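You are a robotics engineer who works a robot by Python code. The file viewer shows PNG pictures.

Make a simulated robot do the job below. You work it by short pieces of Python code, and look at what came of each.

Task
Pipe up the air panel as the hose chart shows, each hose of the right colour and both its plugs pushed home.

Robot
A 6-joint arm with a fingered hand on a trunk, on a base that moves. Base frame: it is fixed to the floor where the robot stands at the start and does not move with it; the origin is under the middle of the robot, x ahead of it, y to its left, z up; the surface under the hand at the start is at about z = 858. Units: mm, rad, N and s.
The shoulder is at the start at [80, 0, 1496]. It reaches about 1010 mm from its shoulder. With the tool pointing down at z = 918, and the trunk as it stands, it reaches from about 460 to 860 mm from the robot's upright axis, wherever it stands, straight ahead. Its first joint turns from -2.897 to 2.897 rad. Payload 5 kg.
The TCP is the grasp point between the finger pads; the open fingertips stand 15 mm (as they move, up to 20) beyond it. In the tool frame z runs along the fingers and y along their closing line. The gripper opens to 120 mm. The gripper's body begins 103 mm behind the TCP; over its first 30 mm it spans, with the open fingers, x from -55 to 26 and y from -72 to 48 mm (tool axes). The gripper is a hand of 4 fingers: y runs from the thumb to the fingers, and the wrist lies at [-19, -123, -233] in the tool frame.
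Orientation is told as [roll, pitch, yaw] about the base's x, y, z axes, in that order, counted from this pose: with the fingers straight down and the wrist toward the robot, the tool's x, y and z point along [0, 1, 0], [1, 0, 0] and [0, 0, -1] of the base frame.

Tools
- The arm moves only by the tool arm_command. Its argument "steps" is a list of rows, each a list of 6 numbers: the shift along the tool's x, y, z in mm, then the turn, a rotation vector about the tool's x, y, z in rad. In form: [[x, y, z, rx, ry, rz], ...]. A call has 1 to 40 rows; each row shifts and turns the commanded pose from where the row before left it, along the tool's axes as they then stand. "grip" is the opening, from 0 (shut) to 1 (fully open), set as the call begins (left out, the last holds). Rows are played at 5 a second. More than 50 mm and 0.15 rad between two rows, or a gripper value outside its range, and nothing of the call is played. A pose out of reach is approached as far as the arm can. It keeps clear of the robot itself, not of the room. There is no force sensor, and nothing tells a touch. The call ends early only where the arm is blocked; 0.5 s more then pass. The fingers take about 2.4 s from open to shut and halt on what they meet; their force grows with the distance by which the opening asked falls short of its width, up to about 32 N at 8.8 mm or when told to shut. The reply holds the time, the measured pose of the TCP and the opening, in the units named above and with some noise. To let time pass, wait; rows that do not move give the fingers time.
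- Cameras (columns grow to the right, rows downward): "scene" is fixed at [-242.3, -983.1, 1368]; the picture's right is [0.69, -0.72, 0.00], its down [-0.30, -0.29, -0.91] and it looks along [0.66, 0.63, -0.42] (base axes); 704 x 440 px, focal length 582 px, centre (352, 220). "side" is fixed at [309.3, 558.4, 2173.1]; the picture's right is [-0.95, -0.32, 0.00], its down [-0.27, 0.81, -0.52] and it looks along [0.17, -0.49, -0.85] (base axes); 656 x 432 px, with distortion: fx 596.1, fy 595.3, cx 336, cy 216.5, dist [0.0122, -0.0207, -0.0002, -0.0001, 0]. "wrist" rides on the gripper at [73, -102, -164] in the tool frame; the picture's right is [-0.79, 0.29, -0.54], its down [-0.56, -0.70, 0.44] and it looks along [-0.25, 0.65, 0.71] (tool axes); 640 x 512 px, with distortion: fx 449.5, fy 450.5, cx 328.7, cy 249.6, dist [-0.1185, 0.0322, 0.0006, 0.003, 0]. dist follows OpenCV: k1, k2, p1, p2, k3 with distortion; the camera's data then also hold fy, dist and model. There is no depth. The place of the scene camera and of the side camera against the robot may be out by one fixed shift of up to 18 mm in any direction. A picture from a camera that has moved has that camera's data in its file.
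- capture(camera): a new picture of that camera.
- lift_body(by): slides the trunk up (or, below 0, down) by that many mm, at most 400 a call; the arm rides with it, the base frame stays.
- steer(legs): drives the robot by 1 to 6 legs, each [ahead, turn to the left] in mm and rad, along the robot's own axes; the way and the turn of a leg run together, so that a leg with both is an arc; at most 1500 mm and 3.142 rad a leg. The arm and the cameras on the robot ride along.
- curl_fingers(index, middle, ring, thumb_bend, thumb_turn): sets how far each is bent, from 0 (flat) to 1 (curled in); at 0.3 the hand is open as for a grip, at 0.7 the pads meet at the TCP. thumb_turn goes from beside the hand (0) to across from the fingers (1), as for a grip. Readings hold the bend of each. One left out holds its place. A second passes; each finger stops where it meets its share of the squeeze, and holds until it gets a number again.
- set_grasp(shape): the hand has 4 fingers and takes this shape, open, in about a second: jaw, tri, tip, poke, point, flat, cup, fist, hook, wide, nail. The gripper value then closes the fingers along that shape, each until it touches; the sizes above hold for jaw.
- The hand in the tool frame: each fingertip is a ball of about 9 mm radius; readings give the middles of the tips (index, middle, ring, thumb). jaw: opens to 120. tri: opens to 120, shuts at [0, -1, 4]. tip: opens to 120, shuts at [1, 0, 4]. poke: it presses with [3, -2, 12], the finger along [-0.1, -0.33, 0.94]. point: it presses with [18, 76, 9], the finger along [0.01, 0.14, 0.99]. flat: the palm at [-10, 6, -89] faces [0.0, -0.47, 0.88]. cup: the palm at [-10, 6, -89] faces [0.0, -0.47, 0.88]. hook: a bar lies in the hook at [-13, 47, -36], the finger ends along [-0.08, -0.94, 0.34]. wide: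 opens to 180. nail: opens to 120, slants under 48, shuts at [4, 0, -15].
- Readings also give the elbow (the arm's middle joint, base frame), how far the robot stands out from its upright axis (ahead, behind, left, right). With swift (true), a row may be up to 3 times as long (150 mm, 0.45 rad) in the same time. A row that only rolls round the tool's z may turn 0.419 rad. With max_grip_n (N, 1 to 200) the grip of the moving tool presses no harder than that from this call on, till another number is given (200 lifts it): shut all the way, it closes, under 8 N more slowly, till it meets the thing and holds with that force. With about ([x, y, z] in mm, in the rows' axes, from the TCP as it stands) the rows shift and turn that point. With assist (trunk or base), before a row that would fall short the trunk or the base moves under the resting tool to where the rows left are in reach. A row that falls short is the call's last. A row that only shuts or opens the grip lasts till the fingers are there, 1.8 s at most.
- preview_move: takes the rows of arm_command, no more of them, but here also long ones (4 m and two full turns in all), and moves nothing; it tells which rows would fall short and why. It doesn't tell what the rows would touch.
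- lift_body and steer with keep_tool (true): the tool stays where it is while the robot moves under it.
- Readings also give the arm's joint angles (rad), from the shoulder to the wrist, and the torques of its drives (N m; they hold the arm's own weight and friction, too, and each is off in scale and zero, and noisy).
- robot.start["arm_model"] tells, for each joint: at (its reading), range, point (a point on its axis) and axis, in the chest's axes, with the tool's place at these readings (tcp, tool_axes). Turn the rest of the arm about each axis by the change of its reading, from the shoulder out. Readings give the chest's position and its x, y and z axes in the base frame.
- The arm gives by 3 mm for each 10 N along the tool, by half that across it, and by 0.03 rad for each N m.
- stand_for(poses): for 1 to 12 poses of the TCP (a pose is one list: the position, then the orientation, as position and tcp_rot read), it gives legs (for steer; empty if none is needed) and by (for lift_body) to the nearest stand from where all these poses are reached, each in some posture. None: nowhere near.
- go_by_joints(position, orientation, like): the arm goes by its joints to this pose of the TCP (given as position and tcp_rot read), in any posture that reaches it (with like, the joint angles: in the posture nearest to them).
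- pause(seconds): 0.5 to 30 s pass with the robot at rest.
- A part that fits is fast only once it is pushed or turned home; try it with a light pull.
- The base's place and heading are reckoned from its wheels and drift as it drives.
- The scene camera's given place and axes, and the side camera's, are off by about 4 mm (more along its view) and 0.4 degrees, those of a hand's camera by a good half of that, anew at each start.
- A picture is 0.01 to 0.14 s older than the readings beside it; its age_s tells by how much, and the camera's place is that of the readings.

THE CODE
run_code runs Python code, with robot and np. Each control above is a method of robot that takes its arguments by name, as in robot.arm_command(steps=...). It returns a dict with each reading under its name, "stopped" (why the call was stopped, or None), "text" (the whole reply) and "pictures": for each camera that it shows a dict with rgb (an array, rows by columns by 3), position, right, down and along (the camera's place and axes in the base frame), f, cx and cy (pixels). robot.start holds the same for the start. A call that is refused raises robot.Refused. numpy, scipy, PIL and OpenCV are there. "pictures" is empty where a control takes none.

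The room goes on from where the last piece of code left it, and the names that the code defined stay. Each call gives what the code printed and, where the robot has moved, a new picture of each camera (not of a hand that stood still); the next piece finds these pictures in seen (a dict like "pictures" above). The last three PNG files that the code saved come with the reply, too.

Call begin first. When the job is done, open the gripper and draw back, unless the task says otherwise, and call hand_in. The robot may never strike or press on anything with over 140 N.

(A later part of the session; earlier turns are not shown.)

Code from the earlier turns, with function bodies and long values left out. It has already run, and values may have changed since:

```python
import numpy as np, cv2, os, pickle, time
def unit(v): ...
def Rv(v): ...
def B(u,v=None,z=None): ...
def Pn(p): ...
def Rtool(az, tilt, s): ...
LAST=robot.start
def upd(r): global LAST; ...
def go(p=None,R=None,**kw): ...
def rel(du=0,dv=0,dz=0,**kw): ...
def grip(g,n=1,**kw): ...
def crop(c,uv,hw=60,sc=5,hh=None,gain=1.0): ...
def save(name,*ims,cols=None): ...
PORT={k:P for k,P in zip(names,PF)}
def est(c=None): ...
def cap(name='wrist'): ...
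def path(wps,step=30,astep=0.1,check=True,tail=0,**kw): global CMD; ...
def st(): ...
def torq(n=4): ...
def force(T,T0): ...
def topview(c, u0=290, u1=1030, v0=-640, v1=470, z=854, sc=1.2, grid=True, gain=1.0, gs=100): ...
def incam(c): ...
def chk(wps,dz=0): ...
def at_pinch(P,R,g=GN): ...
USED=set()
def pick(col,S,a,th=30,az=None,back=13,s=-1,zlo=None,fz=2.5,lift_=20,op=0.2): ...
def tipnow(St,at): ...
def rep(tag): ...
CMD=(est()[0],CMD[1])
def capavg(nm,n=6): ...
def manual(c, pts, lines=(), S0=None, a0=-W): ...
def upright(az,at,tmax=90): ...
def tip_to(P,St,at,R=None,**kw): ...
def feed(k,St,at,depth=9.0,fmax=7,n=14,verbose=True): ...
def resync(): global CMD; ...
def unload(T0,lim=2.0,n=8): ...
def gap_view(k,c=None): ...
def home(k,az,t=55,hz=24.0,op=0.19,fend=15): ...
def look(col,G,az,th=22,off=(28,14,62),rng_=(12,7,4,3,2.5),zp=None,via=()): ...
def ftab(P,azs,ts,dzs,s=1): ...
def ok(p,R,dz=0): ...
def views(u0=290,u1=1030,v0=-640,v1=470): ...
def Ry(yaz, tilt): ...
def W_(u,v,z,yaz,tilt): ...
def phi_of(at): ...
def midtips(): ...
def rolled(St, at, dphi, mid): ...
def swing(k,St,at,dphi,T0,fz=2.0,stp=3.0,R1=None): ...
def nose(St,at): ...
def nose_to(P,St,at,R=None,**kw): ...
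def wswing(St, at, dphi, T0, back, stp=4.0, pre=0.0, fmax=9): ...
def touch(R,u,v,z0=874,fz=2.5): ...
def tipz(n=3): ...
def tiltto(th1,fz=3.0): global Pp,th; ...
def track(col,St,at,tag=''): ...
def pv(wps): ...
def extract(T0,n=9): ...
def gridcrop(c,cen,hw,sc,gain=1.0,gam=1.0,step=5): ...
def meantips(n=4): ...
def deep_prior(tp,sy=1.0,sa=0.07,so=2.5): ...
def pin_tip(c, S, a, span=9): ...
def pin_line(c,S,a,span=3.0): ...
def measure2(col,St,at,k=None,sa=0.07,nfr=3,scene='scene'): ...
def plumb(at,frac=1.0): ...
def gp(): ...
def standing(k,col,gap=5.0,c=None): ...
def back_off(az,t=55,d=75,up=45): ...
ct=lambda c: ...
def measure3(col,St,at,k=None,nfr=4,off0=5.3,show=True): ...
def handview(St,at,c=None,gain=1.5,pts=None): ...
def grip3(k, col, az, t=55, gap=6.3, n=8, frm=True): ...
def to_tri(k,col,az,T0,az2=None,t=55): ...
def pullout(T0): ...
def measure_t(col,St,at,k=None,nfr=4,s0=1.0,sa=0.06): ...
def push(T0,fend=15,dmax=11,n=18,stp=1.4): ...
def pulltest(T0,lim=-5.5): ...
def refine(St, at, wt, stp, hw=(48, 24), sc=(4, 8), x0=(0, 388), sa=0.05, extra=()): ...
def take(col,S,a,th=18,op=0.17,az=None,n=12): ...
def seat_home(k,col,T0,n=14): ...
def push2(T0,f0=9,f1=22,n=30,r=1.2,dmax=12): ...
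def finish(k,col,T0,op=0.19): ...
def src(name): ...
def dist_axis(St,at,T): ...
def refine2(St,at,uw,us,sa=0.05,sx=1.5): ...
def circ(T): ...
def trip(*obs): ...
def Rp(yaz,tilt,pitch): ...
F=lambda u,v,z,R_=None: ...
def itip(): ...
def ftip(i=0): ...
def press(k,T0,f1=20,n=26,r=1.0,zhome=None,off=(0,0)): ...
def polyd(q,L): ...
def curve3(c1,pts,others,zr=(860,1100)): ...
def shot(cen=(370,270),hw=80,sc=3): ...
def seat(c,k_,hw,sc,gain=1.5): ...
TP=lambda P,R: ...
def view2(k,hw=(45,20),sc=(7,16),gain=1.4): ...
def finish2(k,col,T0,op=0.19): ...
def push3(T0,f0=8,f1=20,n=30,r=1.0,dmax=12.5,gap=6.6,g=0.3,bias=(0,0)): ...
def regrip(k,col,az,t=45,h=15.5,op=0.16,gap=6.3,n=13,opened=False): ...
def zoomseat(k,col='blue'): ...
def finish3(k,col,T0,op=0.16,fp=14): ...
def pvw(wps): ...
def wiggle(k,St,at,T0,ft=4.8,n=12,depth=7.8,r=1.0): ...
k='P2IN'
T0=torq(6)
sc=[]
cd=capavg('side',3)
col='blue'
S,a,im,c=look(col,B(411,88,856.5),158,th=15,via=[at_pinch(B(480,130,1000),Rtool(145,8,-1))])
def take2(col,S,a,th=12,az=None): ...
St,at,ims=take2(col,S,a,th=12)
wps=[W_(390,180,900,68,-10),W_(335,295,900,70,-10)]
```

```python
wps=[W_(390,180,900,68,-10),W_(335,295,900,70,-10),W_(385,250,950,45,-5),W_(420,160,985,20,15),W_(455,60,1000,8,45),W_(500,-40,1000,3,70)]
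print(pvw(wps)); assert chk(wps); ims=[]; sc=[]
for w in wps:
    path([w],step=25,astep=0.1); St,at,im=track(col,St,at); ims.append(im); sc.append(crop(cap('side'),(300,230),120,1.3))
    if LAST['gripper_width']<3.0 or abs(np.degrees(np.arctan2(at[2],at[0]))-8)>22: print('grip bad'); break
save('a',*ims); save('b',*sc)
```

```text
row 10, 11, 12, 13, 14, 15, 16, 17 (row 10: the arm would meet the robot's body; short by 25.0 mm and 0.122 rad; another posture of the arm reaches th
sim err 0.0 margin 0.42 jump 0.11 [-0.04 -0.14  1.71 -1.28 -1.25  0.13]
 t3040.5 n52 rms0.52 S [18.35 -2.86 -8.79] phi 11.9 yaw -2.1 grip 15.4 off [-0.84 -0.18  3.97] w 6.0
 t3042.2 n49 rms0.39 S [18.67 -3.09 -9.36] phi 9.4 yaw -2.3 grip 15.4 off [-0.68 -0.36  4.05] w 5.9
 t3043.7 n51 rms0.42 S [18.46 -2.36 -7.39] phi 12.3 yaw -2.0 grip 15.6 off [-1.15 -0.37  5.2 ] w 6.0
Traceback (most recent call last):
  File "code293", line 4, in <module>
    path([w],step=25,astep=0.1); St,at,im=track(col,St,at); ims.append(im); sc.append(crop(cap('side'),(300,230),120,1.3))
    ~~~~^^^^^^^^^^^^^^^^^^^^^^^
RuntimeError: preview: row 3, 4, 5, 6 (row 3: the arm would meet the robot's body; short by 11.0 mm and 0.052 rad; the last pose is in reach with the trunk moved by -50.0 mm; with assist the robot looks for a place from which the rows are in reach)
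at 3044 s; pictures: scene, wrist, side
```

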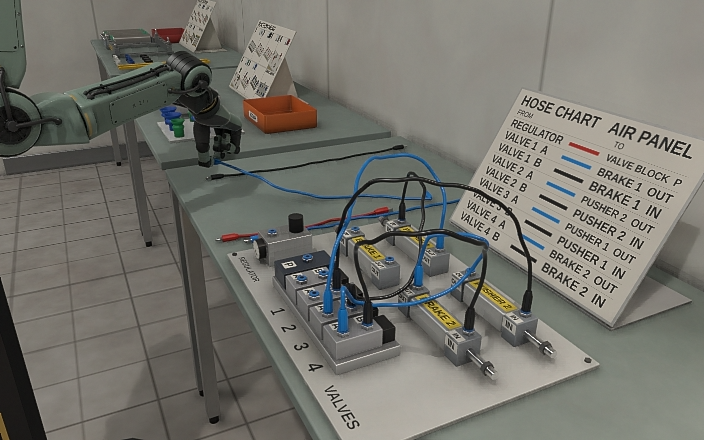

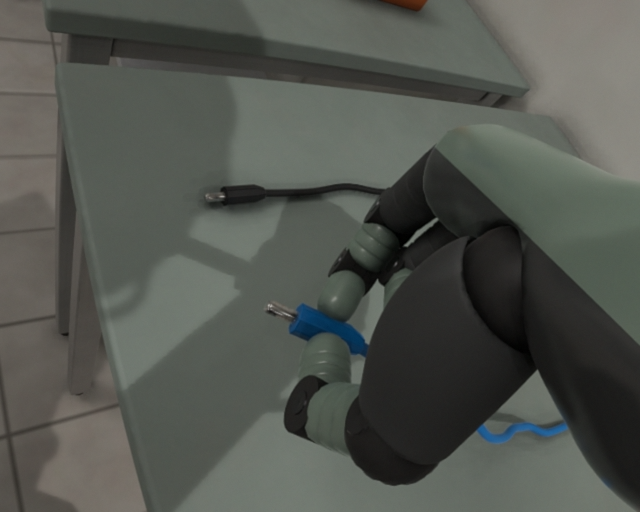

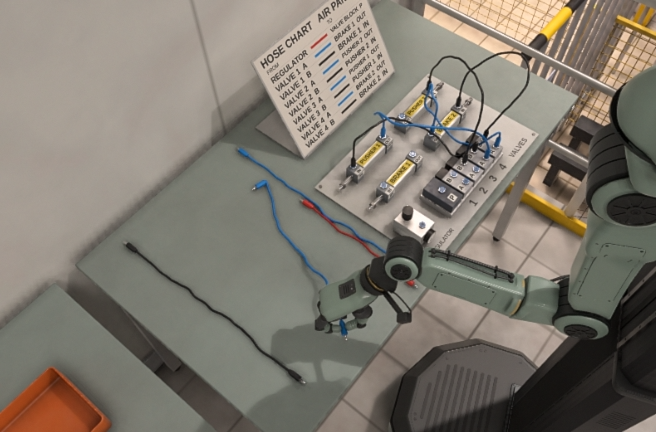

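```python
wps=[W_(475,170,985,22,8),W_(490,70,995,10,42),W_(515,-40,1000,4,70)]
print(pvw(wps)); assert chk(wps); ims=[]; sc=[]
for w in wps:
    path([w],step=25,astep=0.1); St,at,im=track(col,St,at); ims.append(im); sc.append(crop(cap('side'),(300,210),120,1.8))
    if LAST['gripper_width']<3.0 or abs(np.degrees(np.arctan2(at[2],at[0]))-8)>22: print('grip bad'); break
save('a',*ims); save('b',*sc)
```

```text
ok
sim err 0.0 margin 0.51 jump 0.11 [-0.02 -0.12  1.69 -1.28 -1.21  0.11]
 t3045.4 n49 rms0.53 S [18.96 -2.79 -9.97] phi -1.2 yaw -1.7 grip 14.9 off [ 0.11 -0.33  5.75] w 6.1
 t3047.3 n48 rms0.77 S [ 19.2   -2.84 -10.13] phi -1.0 yaw -2.0 grip 14.9 off [ 0.07 -0.31  4.5 ] w 5.4
 t3048.8 n50 rms0.61 S [18.19 -2.55 -6.87] phi 12.9 yaw -2.4 grip 15.1 off [-1.23 -0.36  5.27] w 5.1
at 3049 s; pictures: scene, wrist, side, a.png, b.png
```

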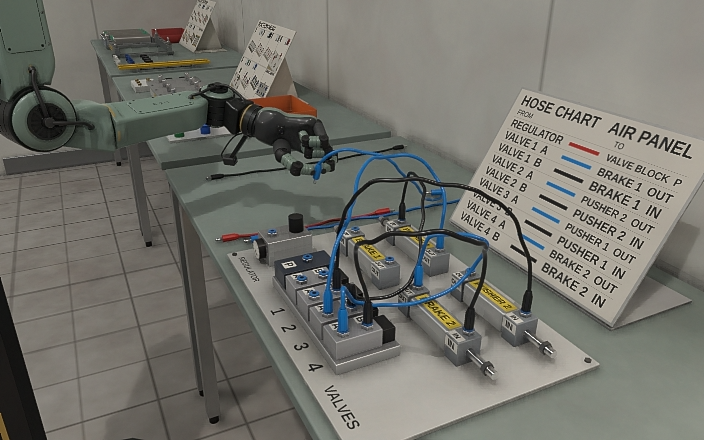

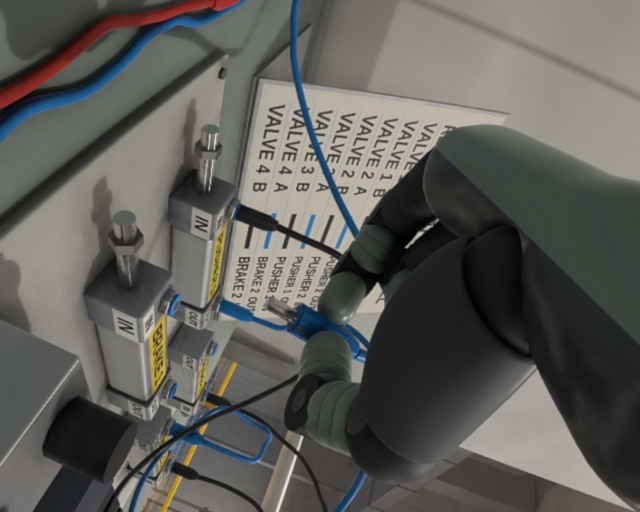

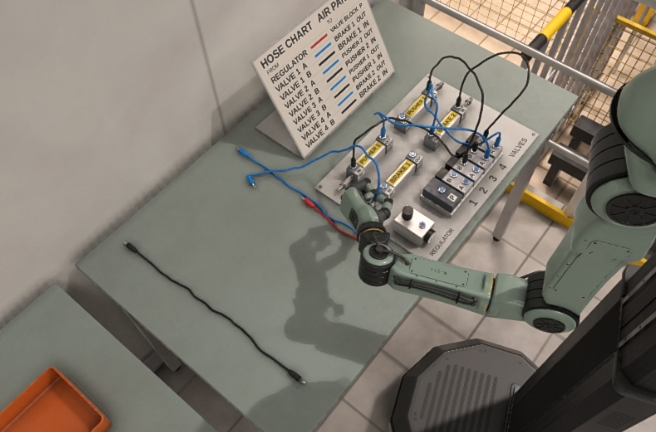

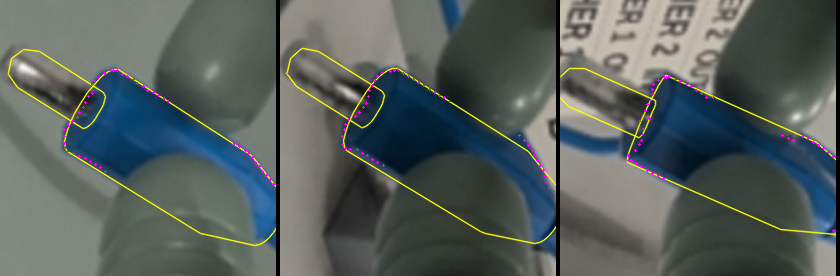

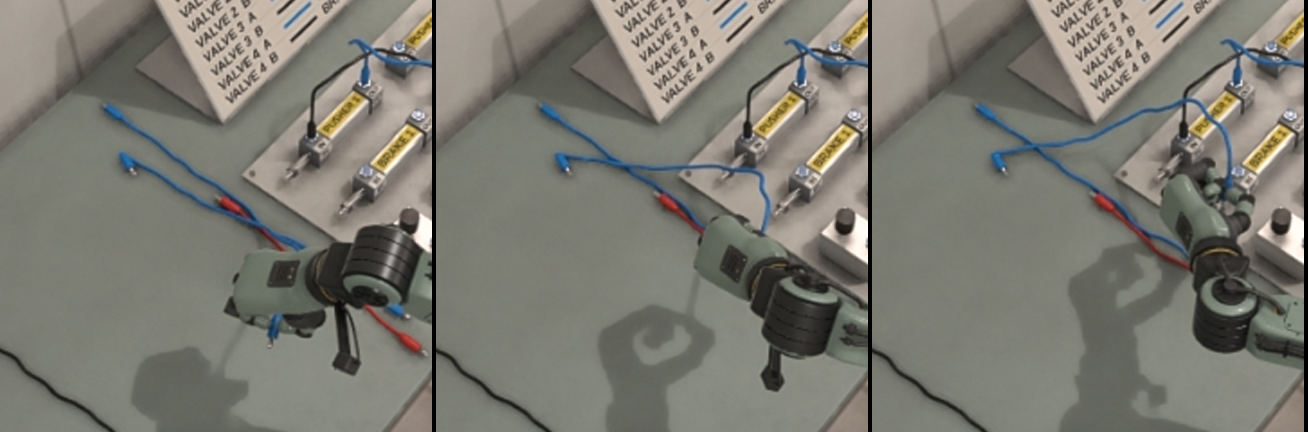

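```python
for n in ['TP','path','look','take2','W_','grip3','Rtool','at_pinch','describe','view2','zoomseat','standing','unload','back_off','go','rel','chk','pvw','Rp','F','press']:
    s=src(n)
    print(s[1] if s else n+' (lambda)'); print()
print(St,at,col)
c=cap(); 
St1,at1,im=track(col,St,at)
save([im,crop(incam(c),(312,325),46,3)],'a.png') if False else None
import inspect
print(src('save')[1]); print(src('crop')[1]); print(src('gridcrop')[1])
```

```text
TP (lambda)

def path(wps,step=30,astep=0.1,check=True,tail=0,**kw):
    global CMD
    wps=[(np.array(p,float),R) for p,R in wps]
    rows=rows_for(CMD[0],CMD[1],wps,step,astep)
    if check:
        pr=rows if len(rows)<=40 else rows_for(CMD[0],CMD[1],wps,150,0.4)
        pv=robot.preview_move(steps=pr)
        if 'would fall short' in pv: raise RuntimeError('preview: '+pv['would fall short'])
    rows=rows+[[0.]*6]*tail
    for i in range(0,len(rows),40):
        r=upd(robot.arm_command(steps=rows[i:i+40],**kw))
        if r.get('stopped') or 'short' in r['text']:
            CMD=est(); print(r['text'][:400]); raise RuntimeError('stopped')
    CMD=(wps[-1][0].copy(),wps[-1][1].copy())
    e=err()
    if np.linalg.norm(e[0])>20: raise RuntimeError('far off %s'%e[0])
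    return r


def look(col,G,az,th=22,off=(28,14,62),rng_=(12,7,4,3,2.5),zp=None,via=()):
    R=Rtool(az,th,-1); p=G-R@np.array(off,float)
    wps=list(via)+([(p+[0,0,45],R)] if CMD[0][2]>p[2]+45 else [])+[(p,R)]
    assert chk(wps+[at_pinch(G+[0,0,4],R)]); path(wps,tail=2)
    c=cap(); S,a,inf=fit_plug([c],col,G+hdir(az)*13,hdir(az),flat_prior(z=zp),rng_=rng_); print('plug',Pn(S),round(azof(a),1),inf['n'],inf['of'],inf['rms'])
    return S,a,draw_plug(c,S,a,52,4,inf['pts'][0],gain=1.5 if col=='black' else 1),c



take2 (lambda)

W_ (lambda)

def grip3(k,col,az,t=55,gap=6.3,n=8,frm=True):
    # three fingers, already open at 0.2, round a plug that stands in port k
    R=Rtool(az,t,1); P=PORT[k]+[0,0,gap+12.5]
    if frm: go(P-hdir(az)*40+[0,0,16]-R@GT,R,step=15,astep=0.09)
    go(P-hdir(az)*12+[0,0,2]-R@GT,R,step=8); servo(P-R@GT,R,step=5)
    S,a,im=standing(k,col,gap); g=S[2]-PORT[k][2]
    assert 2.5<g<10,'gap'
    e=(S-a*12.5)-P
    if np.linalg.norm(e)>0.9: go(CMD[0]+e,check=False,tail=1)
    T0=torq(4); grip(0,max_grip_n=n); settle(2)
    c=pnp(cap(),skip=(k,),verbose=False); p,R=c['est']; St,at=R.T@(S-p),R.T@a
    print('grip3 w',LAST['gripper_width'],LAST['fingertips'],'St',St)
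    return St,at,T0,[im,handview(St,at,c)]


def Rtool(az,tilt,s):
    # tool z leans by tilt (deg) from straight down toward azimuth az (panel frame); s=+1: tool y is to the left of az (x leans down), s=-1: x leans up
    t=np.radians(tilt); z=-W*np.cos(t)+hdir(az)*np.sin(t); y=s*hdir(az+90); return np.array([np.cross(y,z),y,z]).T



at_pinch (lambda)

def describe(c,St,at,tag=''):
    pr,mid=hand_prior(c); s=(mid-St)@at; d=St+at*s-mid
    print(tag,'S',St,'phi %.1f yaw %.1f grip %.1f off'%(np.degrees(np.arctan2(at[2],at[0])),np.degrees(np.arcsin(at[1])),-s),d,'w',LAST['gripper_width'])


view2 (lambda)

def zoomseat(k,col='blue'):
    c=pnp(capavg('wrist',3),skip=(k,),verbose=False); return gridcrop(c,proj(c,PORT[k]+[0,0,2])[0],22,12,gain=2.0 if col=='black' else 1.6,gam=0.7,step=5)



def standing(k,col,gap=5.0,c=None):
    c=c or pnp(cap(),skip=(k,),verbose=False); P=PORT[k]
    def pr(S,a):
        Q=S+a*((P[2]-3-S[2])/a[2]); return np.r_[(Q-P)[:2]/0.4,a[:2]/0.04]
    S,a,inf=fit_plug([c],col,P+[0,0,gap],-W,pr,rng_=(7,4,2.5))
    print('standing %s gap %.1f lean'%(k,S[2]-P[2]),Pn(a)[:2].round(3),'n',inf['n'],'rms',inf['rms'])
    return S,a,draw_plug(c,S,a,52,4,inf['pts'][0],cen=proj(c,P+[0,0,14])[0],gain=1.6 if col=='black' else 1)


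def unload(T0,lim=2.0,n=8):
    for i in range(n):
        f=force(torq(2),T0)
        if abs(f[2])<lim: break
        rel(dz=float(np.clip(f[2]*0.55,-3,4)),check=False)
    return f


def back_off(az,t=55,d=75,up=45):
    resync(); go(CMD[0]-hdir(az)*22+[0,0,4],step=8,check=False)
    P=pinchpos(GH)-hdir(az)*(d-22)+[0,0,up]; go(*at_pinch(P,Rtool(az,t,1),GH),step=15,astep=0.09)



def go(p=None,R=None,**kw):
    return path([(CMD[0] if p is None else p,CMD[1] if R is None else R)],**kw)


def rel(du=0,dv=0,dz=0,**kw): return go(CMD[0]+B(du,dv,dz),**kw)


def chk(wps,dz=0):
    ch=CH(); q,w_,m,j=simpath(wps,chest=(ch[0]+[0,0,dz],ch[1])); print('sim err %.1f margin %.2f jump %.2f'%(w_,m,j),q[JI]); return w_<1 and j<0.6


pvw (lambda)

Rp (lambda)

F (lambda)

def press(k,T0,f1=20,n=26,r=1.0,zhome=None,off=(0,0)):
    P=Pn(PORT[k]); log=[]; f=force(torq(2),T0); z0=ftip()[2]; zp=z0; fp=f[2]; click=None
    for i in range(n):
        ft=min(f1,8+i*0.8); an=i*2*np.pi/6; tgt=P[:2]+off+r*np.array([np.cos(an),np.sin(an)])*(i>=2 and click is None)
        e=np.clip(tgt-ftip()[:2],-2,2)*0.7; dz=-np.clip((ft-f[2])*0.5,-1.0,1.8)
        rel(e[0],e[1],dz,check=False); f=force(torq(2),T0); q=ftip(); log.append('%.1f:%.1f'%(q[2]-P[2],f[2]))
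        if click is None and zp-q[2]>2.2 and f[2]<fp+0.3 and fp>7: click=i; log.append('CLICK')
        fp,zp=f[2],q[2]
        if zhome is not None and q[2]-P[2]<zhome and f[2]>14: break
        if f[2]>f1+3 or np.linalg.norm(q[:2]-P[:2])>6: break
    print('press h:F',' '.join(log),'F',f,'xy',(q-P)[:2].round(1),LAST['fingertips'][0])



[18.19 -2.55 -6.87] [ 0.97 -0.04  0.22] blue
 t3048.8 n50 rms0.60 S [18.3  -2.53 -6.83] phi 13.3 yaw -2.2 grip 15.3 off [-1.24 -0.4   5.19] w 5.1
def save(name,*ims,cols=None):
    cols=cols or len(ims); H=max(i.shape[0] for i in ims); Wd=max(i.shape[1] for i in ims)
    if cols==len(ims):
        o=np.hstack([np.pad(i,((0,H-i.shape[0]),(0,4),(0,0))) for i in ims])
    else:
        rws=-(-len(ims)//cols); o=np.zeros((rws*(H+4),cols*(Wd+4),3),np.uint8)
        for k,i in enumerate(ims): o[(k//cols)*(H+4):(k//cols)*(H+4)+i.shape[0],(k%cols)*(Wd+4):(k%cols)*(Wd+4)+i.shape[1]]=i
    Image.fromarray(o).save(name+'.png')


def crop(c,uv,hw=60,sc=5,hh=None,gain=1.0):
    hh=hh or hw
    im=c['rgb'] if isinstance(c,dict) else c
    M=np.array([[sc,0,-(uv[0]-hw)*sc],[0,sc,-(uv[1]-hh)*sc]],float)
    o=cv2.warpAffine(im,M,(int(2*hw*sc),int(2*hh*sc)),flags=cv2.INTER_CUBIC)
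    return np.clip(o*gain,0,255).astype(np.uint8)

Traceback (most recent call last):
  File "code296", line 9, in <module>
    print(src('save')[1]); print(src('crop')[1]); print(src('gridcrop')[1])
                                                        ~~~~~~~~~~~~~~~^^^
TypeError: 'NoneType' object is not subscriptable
at 3049 s; pictures: none, as the robot has not moved
```

```python
save('a',im,crop(incam(c),(312,325),46,3),cols=2); save('b',c['rgb']); save('c',cap('scene')['rgb'])
```

```text
at 3049 s; pictures: a.png, b.png, c.png
```

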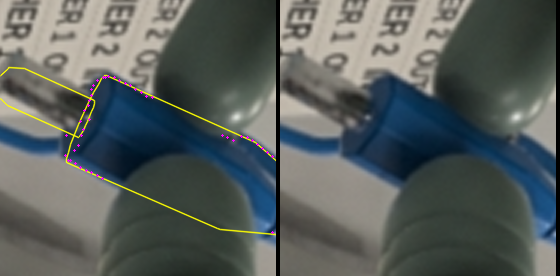

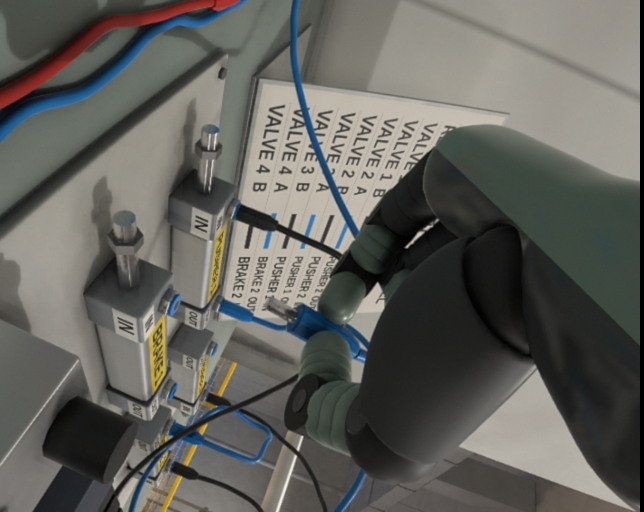

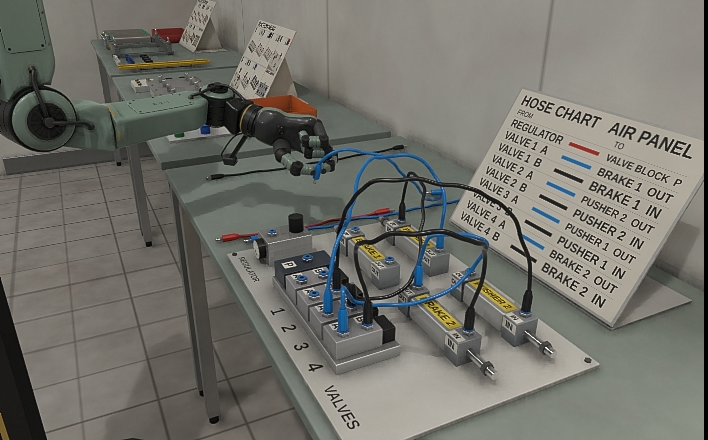

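```python
k='B1IN'; az=-90
at_g=unit(np.array([1,-0.04,0.08])); St_g=np.array([18.6,-2.7,-8.8])
R=upright(az,at_g,84)
St,at=St_g,at_g
wps=[TP(PORT[k]+B(-12,25,70),Rtool(-45,78,1)) if False else TP(PORT[k]+[0,0,55],R)]
print(Pn(wps[0][0]), Pn(CMD[0]))
print(chk(wps)); pvw(wps)
```

```text
[ 552.79 -145.98  992.54] [519.44 -56.13 998.29]
sim err 0.0 margin 0.84 jump 0.10 [ 0.19 -0.01  1.38 -1.61 -1.08  0.29]
True
at 3049 s; pictures: scene, wrist, side
```

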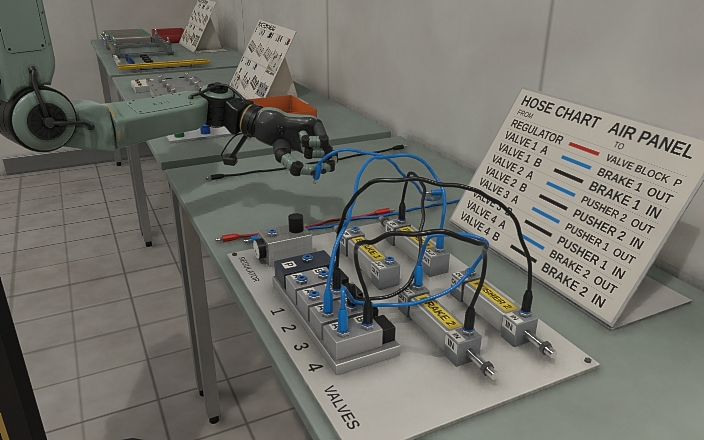

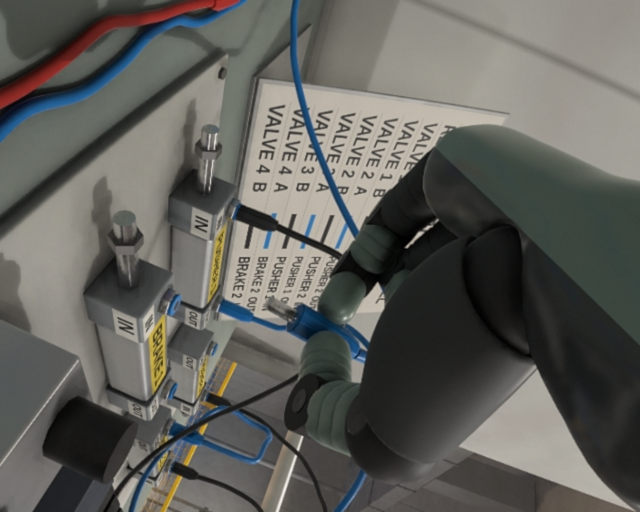

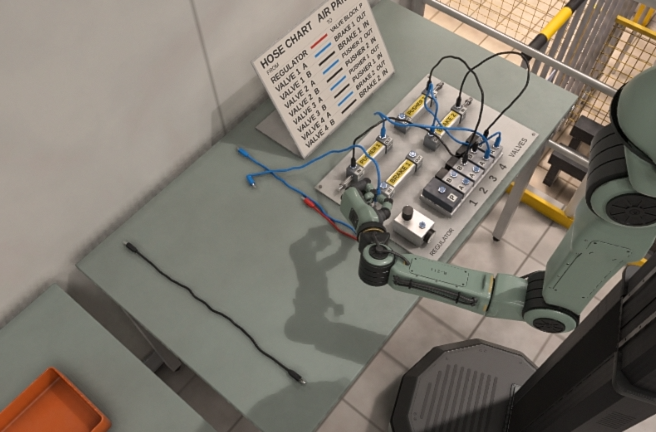

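```python
path(wps,step=18,astep=0.07,tail=1)
St,at,im0=track(col,St,at)
tip_to(PORT[k]+[0,0,16],St,at,step=10,tail=2)
St,at,S,a,ims=measure3(col,St,at,k=k); save('a',im0,*ims)
```

```text
t3050.6 n50 rms0.46 S [18.73 -3.66 -8.27] phi 2.7 yaw -2.8 grip 15.0 off [-0.34 -0.53  6.79] w 5.2
m3 n50 rms0.41 lineq55(0.8) res[-0.1 -0.3  0.4 -0.2] S [18.98 -4.26 -9.31] phi 2.0 yaw -2.9 grip 15.1 off [-0.26 -1.09  5.95] w 5.1
   tip-port [ 0.8   2.44 16.04] axis [-0.01  0.07 -1.  ] moved [-0.94  1.57 -0.31]
at 3052 s; pictures: scene, wrist, side, a.png
```

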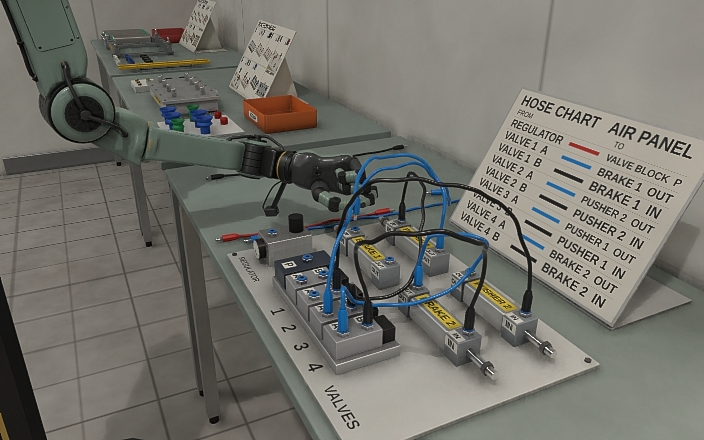

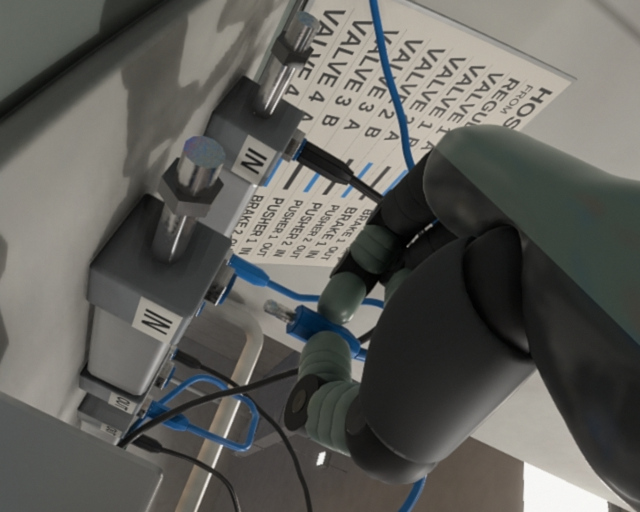

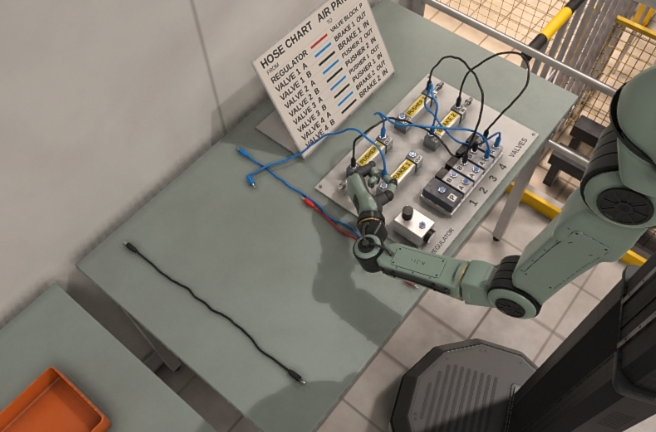

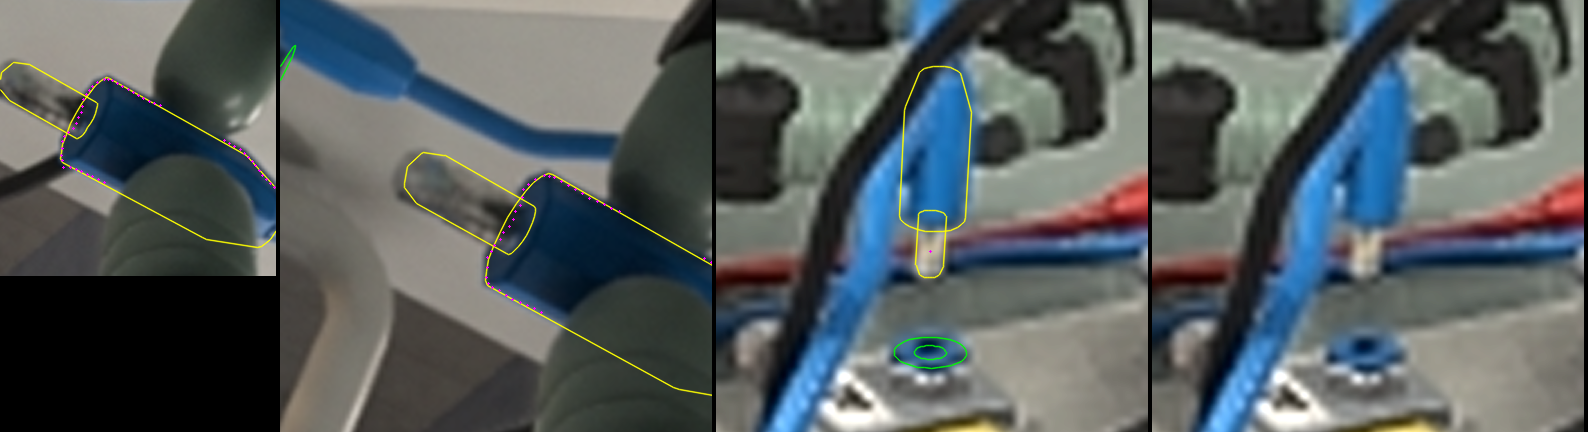

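```python
St=St+at*0.7
tip_to(PORT[k]+[0,0,4.5],St,at,plumb(at,.8),step=5,tail=2,check=False)
St,at,S,a,ims=measure3(col,St,at,k=k); save('a',*ims)
```

```text
m3 n50 rms0.41 lineq21(1.0) res[-0.1 -0.4  0.3 -0.4] S [19.1  -4.49 -9.61] phi 0.9 yaw -3.4 grip 15.1 off [-0.17 -1.17  5.91] w 5.1
   tip-port [-0.1  -0.23  4.5 ] axis [-0.01  0.03 -1.  ] moved [-1.18  1.96 -0.48]
at 3053 s; pictures: scene, wrist, side, a.png
```

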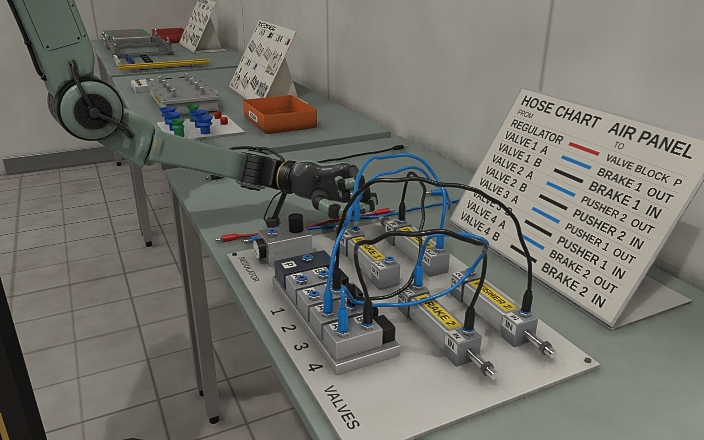

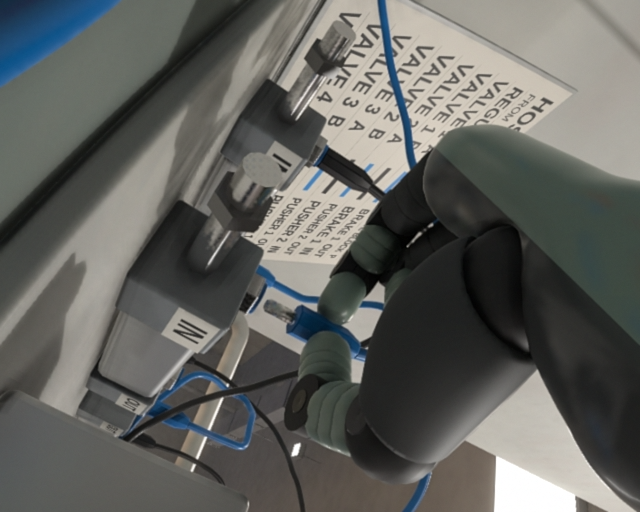

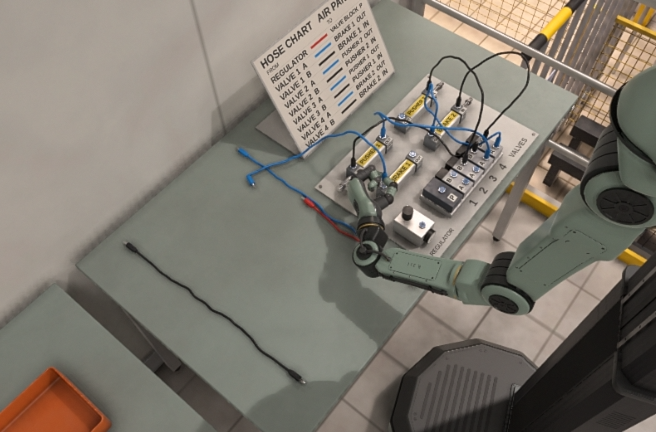

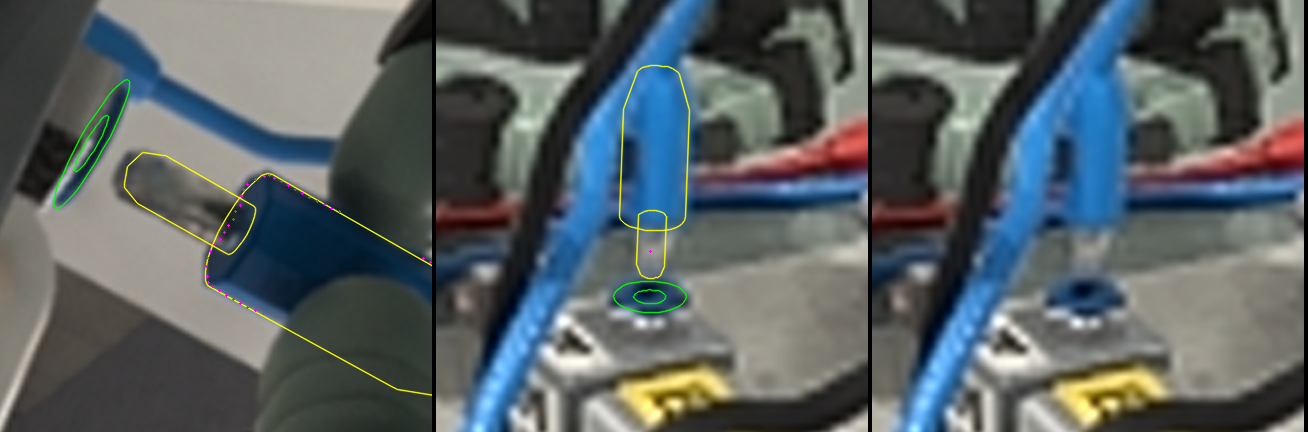

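```python
St=St+at*0.7
z,f,T0=feed(k,St,at,depth=7.5,fmax=5.5)
if z>-6.8: z=wiggle(k,St,at,T0)
save('a',*view2(k)) if isinstance(view2(k),(list,tuple)) else save('a',view2(k))
```

```text
feed z:F 2.2:-0.2 -0.2:0.1 -1.1:0.3 -2.8:1.4 -3.8:2.1 -5.9:2.8 -6.4:5.3 -7.8:4.1 last F [0.07 0.29 4.05] xy [-0.19  0.73]
tip-port [-0.4   0.63 -7.92] axis [-0.02  0.05 -1.  ]
tip-port [-0.4   0.63 -7.92] axis [-0.02  0.05 -1.  ]
at 3065 s; pictures: scene, wrist, side, a.png
```

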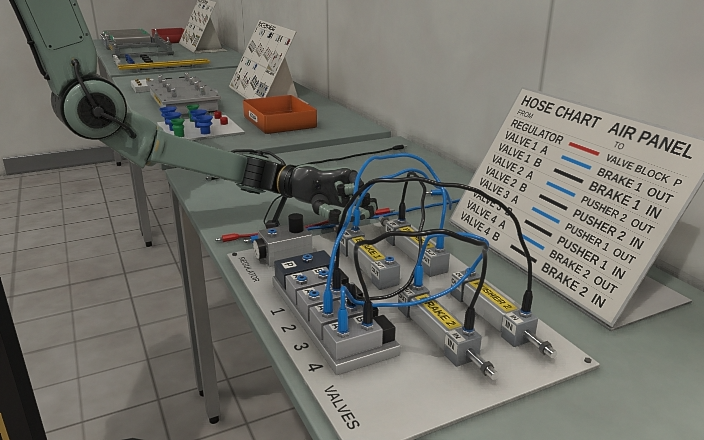

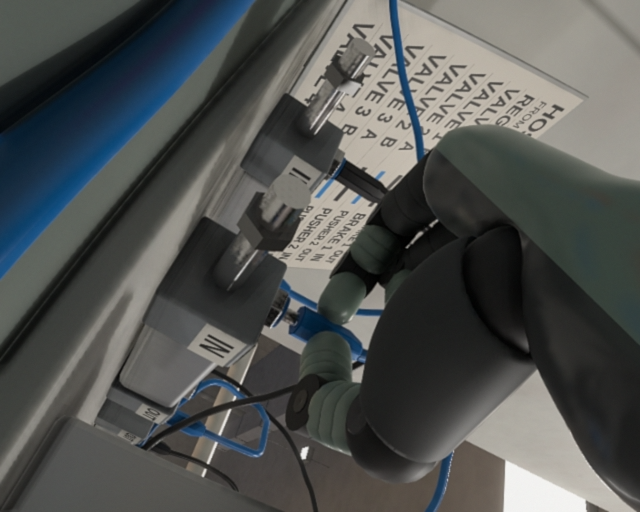

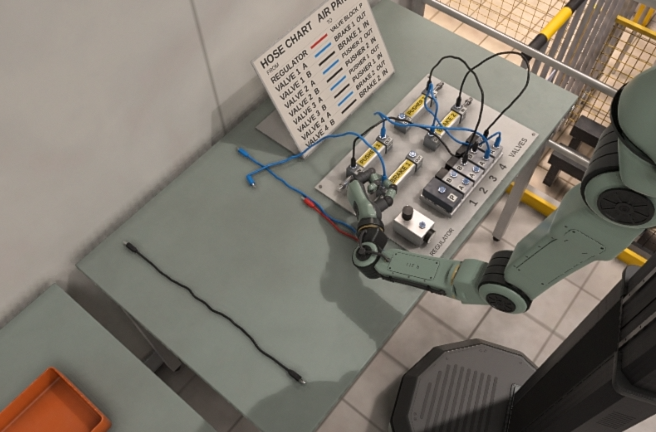

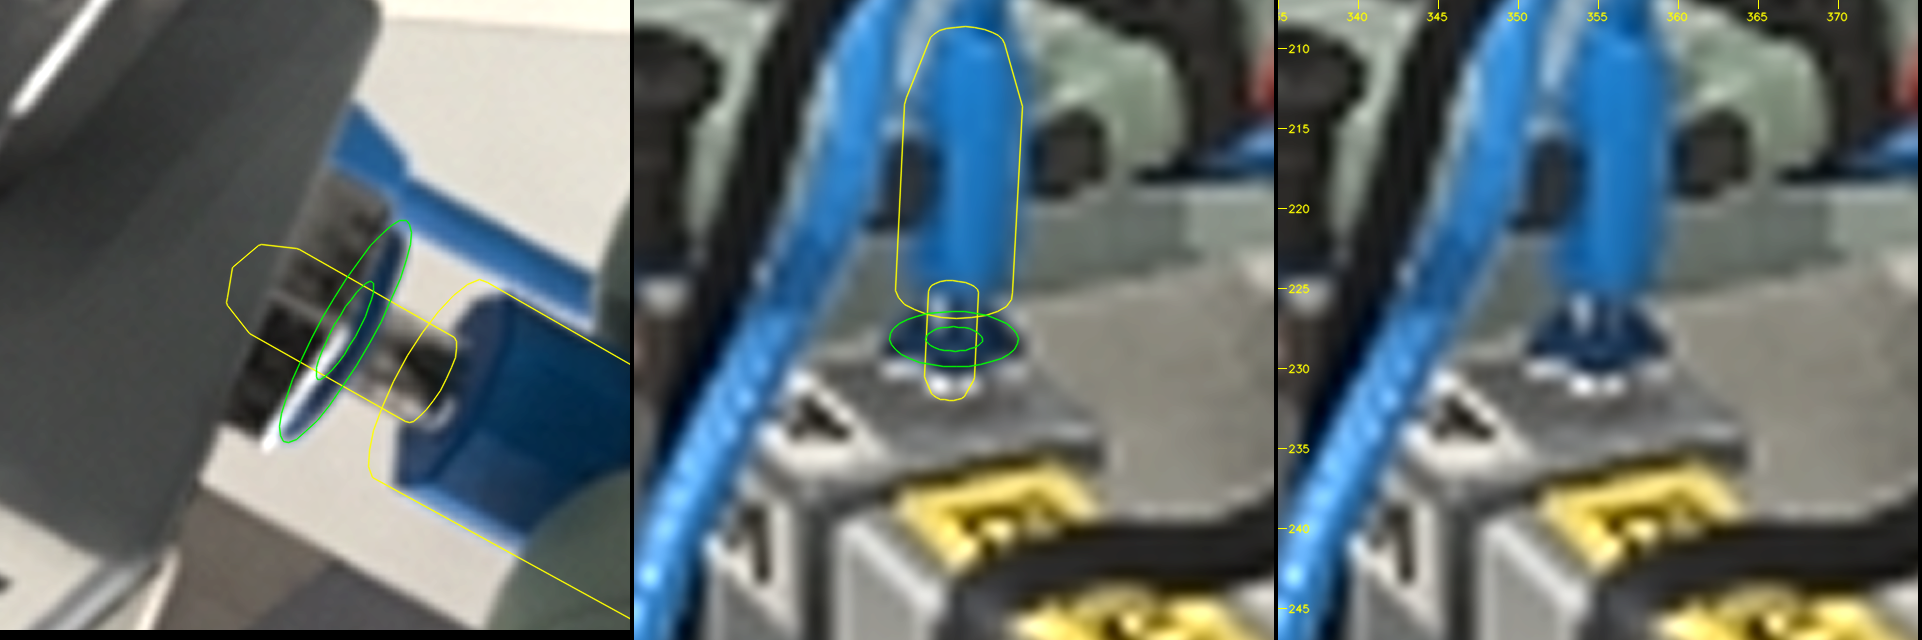

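```python
p,R=est(); print(Pn(p+R@np.array([73,-102,-164.])), np.degrees(np.arccos(-R[2,2])), force(torq(3),T0))
R2=Rtool(az,83,1)
# lean back a little about the plug so that the camera comes up, then feed on
Sw=p+R@St
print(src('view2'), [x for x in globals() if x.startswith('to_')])
```

```text
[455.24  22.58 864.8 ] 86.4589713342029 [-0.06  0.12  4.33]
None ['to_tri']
at 3066 s; pictures: scene, wrist, side
```

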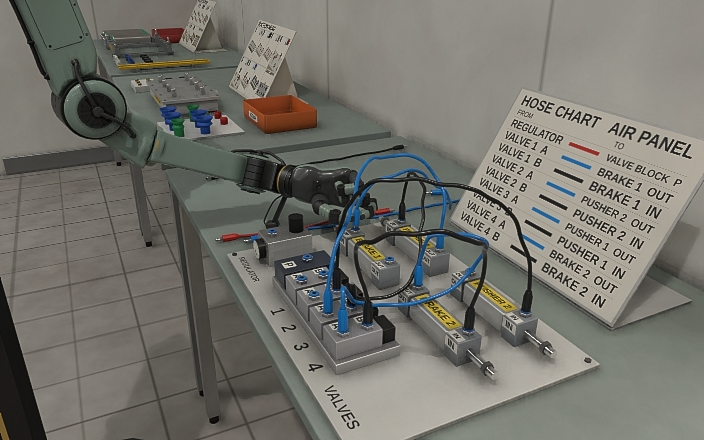

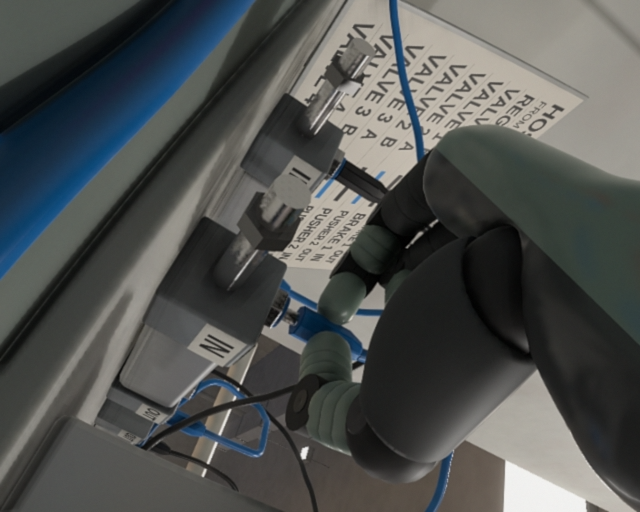

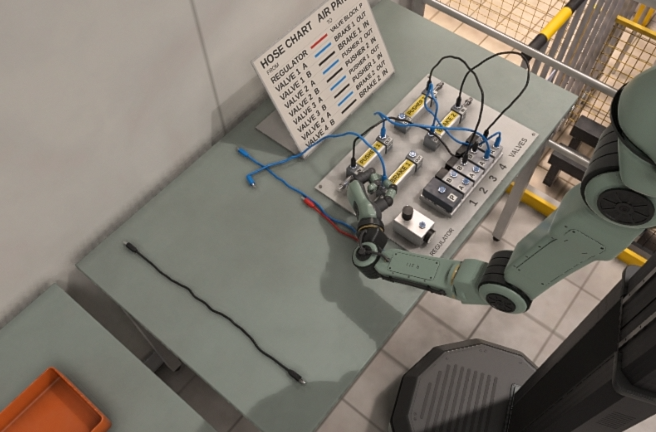

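```python
piv=np.array([4.,-3,-9.5])
Rn=Rv(CMD[1][:,1]*np.radians(3.0))@CMD[1]
if (Rn@np.array([73,-102,-164.]))[2] < (CMD[1]@np.array([73,-102,-164.]))[2]: Rn=Rv(-CMD[1][:,1]*np.radians(3.0))@CMD[1]
pn=CMD[0]+CMD[1]@piv-Rn@piv
go(pn,Rn,astep=0.02,check=False,tail=1)
p,R=est(); print(Pn(p+R@np.array([73,-102,-164.])), np.degrees(np.arccos(-R[2,2])), force(torq(3),T0))
for i in range(3):
    f=force(torq(2),T0)
    if f[2]>4.8: break
    rel(dz=-0.9,check=False); print(force(torq(2),T0), est()[0][2])
save('a',zoomseat(k,col))
```

```text
[454.57  23.99 868.01] 84.4549452324675 [-0.99 -0.03  4.12]
[-1.87  1.19  6.24] 929.6327602278116
at 3070 s; pictures: scene, wrist, side, a.png
```

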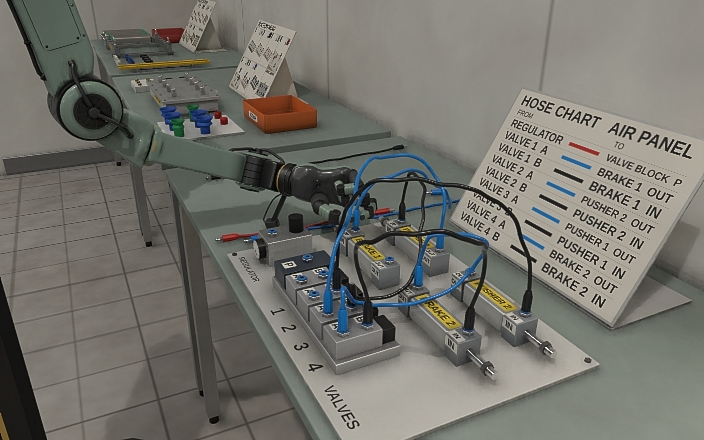

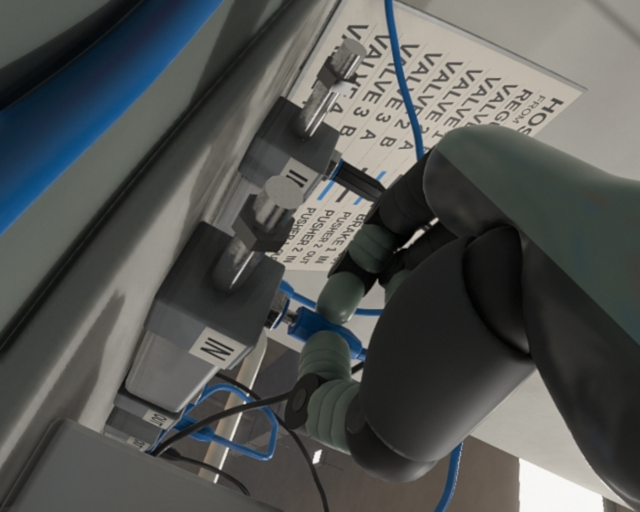

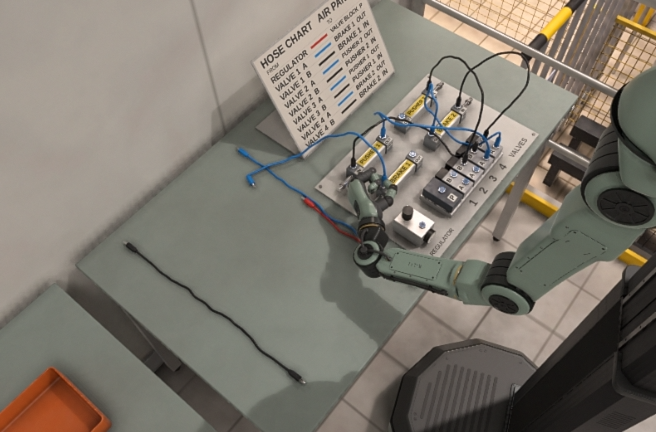

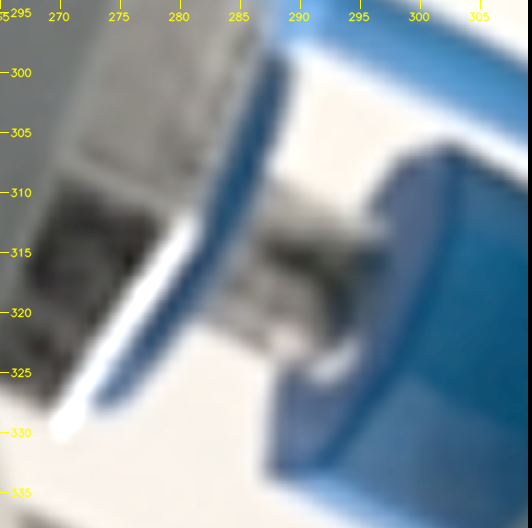

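```python
St,at,T0,ims=to_tri(k,col,az,T0,az2=-90,t=52); save('a',*ims)
```

```text
standing B1IN gap 6.9 lean [-0.03  0.03] n 81 rms 0.66
grip3 w 5.7 [[11.7, 8.8, 4.8], [-11.1, 9.6, 5.3], [-33.7, -7.3, -75.5], [0.1, -17.8, 2.9]] St [ 9.75 -2.74 11.24]
at 3089 s; pictures: scene, wrist, side, a.png
```

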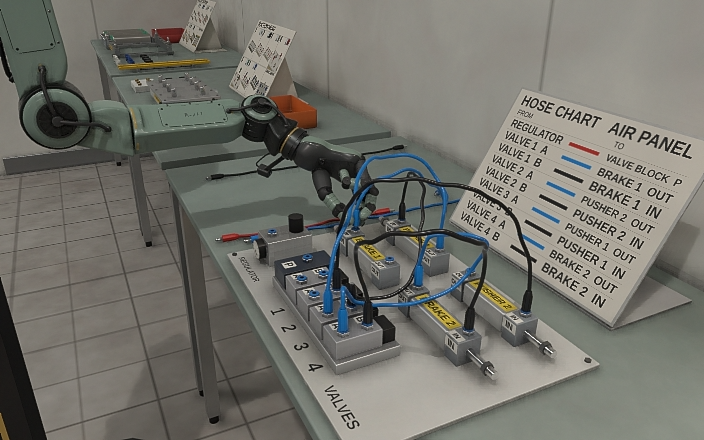

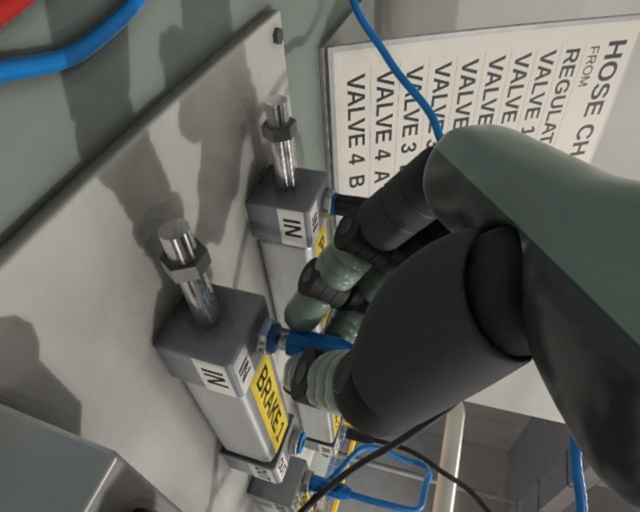

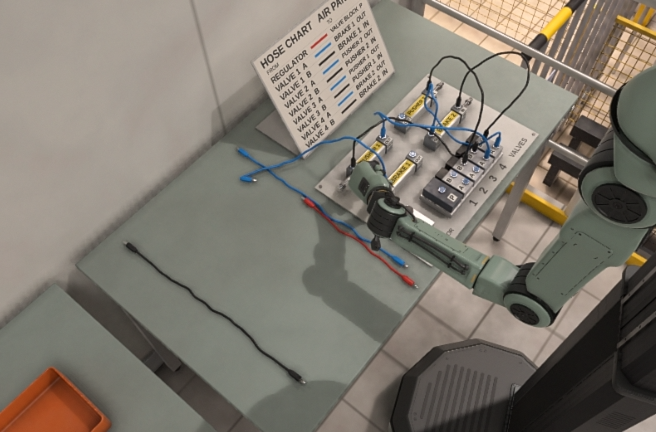

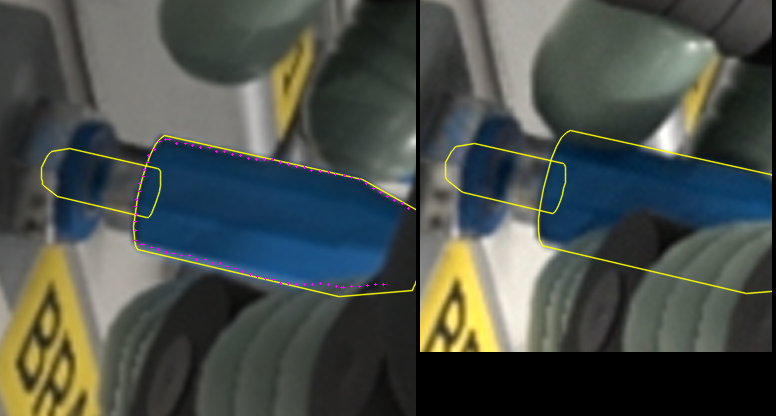

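```python
pullout(T0)
k='P2OUT'
for az_ in (-90,-110,-125,-140):
    R=Rtool(az_,48,1)
    wps=[TP(B(560,-120,1020),Rtool(-90,50,1)),TP(B(640,-140,1120),Rtool(-90,50,1)),TP(B(710,-250,1110),Rtool((az_-90)/2,48,1)),TP(B(710,-356,1040),R),TP(B(700,-356,950),R),TP(PORT[k]+[0,0,25],R)]
    print(az_,chk(wps), 'wrist',Pn(wps[-1][0]+R@np.array([-19,-123,-233.])),'cam',Pn(wps[-1][0]+R@np.array([73,-102,-164.])))
cw=cap(); save('a',handview(St,at,cw))
cs=capavg('scene',3); save('b',gridcrop(cs,(430,240),110,4,step=20)); sd=capavg('side',3); save('c',gridcrop(sd,(420,120),90,5,step=20))
```

```text
out -0.1:-3.2 1.7:-4.6 4.1:-0.4 5.6:-1.0 7.7:0.7 9.6:-1.1
sim err 0.0 margin 0.64 jump 0.08 [ 0.8   0.32  1.24 -0.47 -0.63 -0.51]
-90 True wrist [ 529.13 -194.96 1129.6 ] cam [ 550.13 -184.68 1015.06]
sim err 0.0 margin 0.64 jump 0.12 [ 0.7   0.46  1.02 -0.89 -0.87  0.08]
-110 True wrist [ 591.35 -163.68 1129.6 ] cam [ 614.6  -161.2  1015.06]
sim err 7.0 margin 0.00 jump 0.49 [ 0.66  0.64  0.72 -1.04 -1.04  0.42]
-125 False wrist [ 643.03 -155.32 1129.6 ] cam [ 666.13 -158.94 1015.06]
sim err 48.2 margin 0.45 jump 0.32 [ 0.64  0.78  0.49 -1.04 -1.22  0.64]
-140 False wrist [ 695.11 -160.62 1129.6 ] cam [ 716.49 -170.1  1015.06]
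at 3098 s; pictures: scene, wrist, side, a.png, b.png, c.png
```

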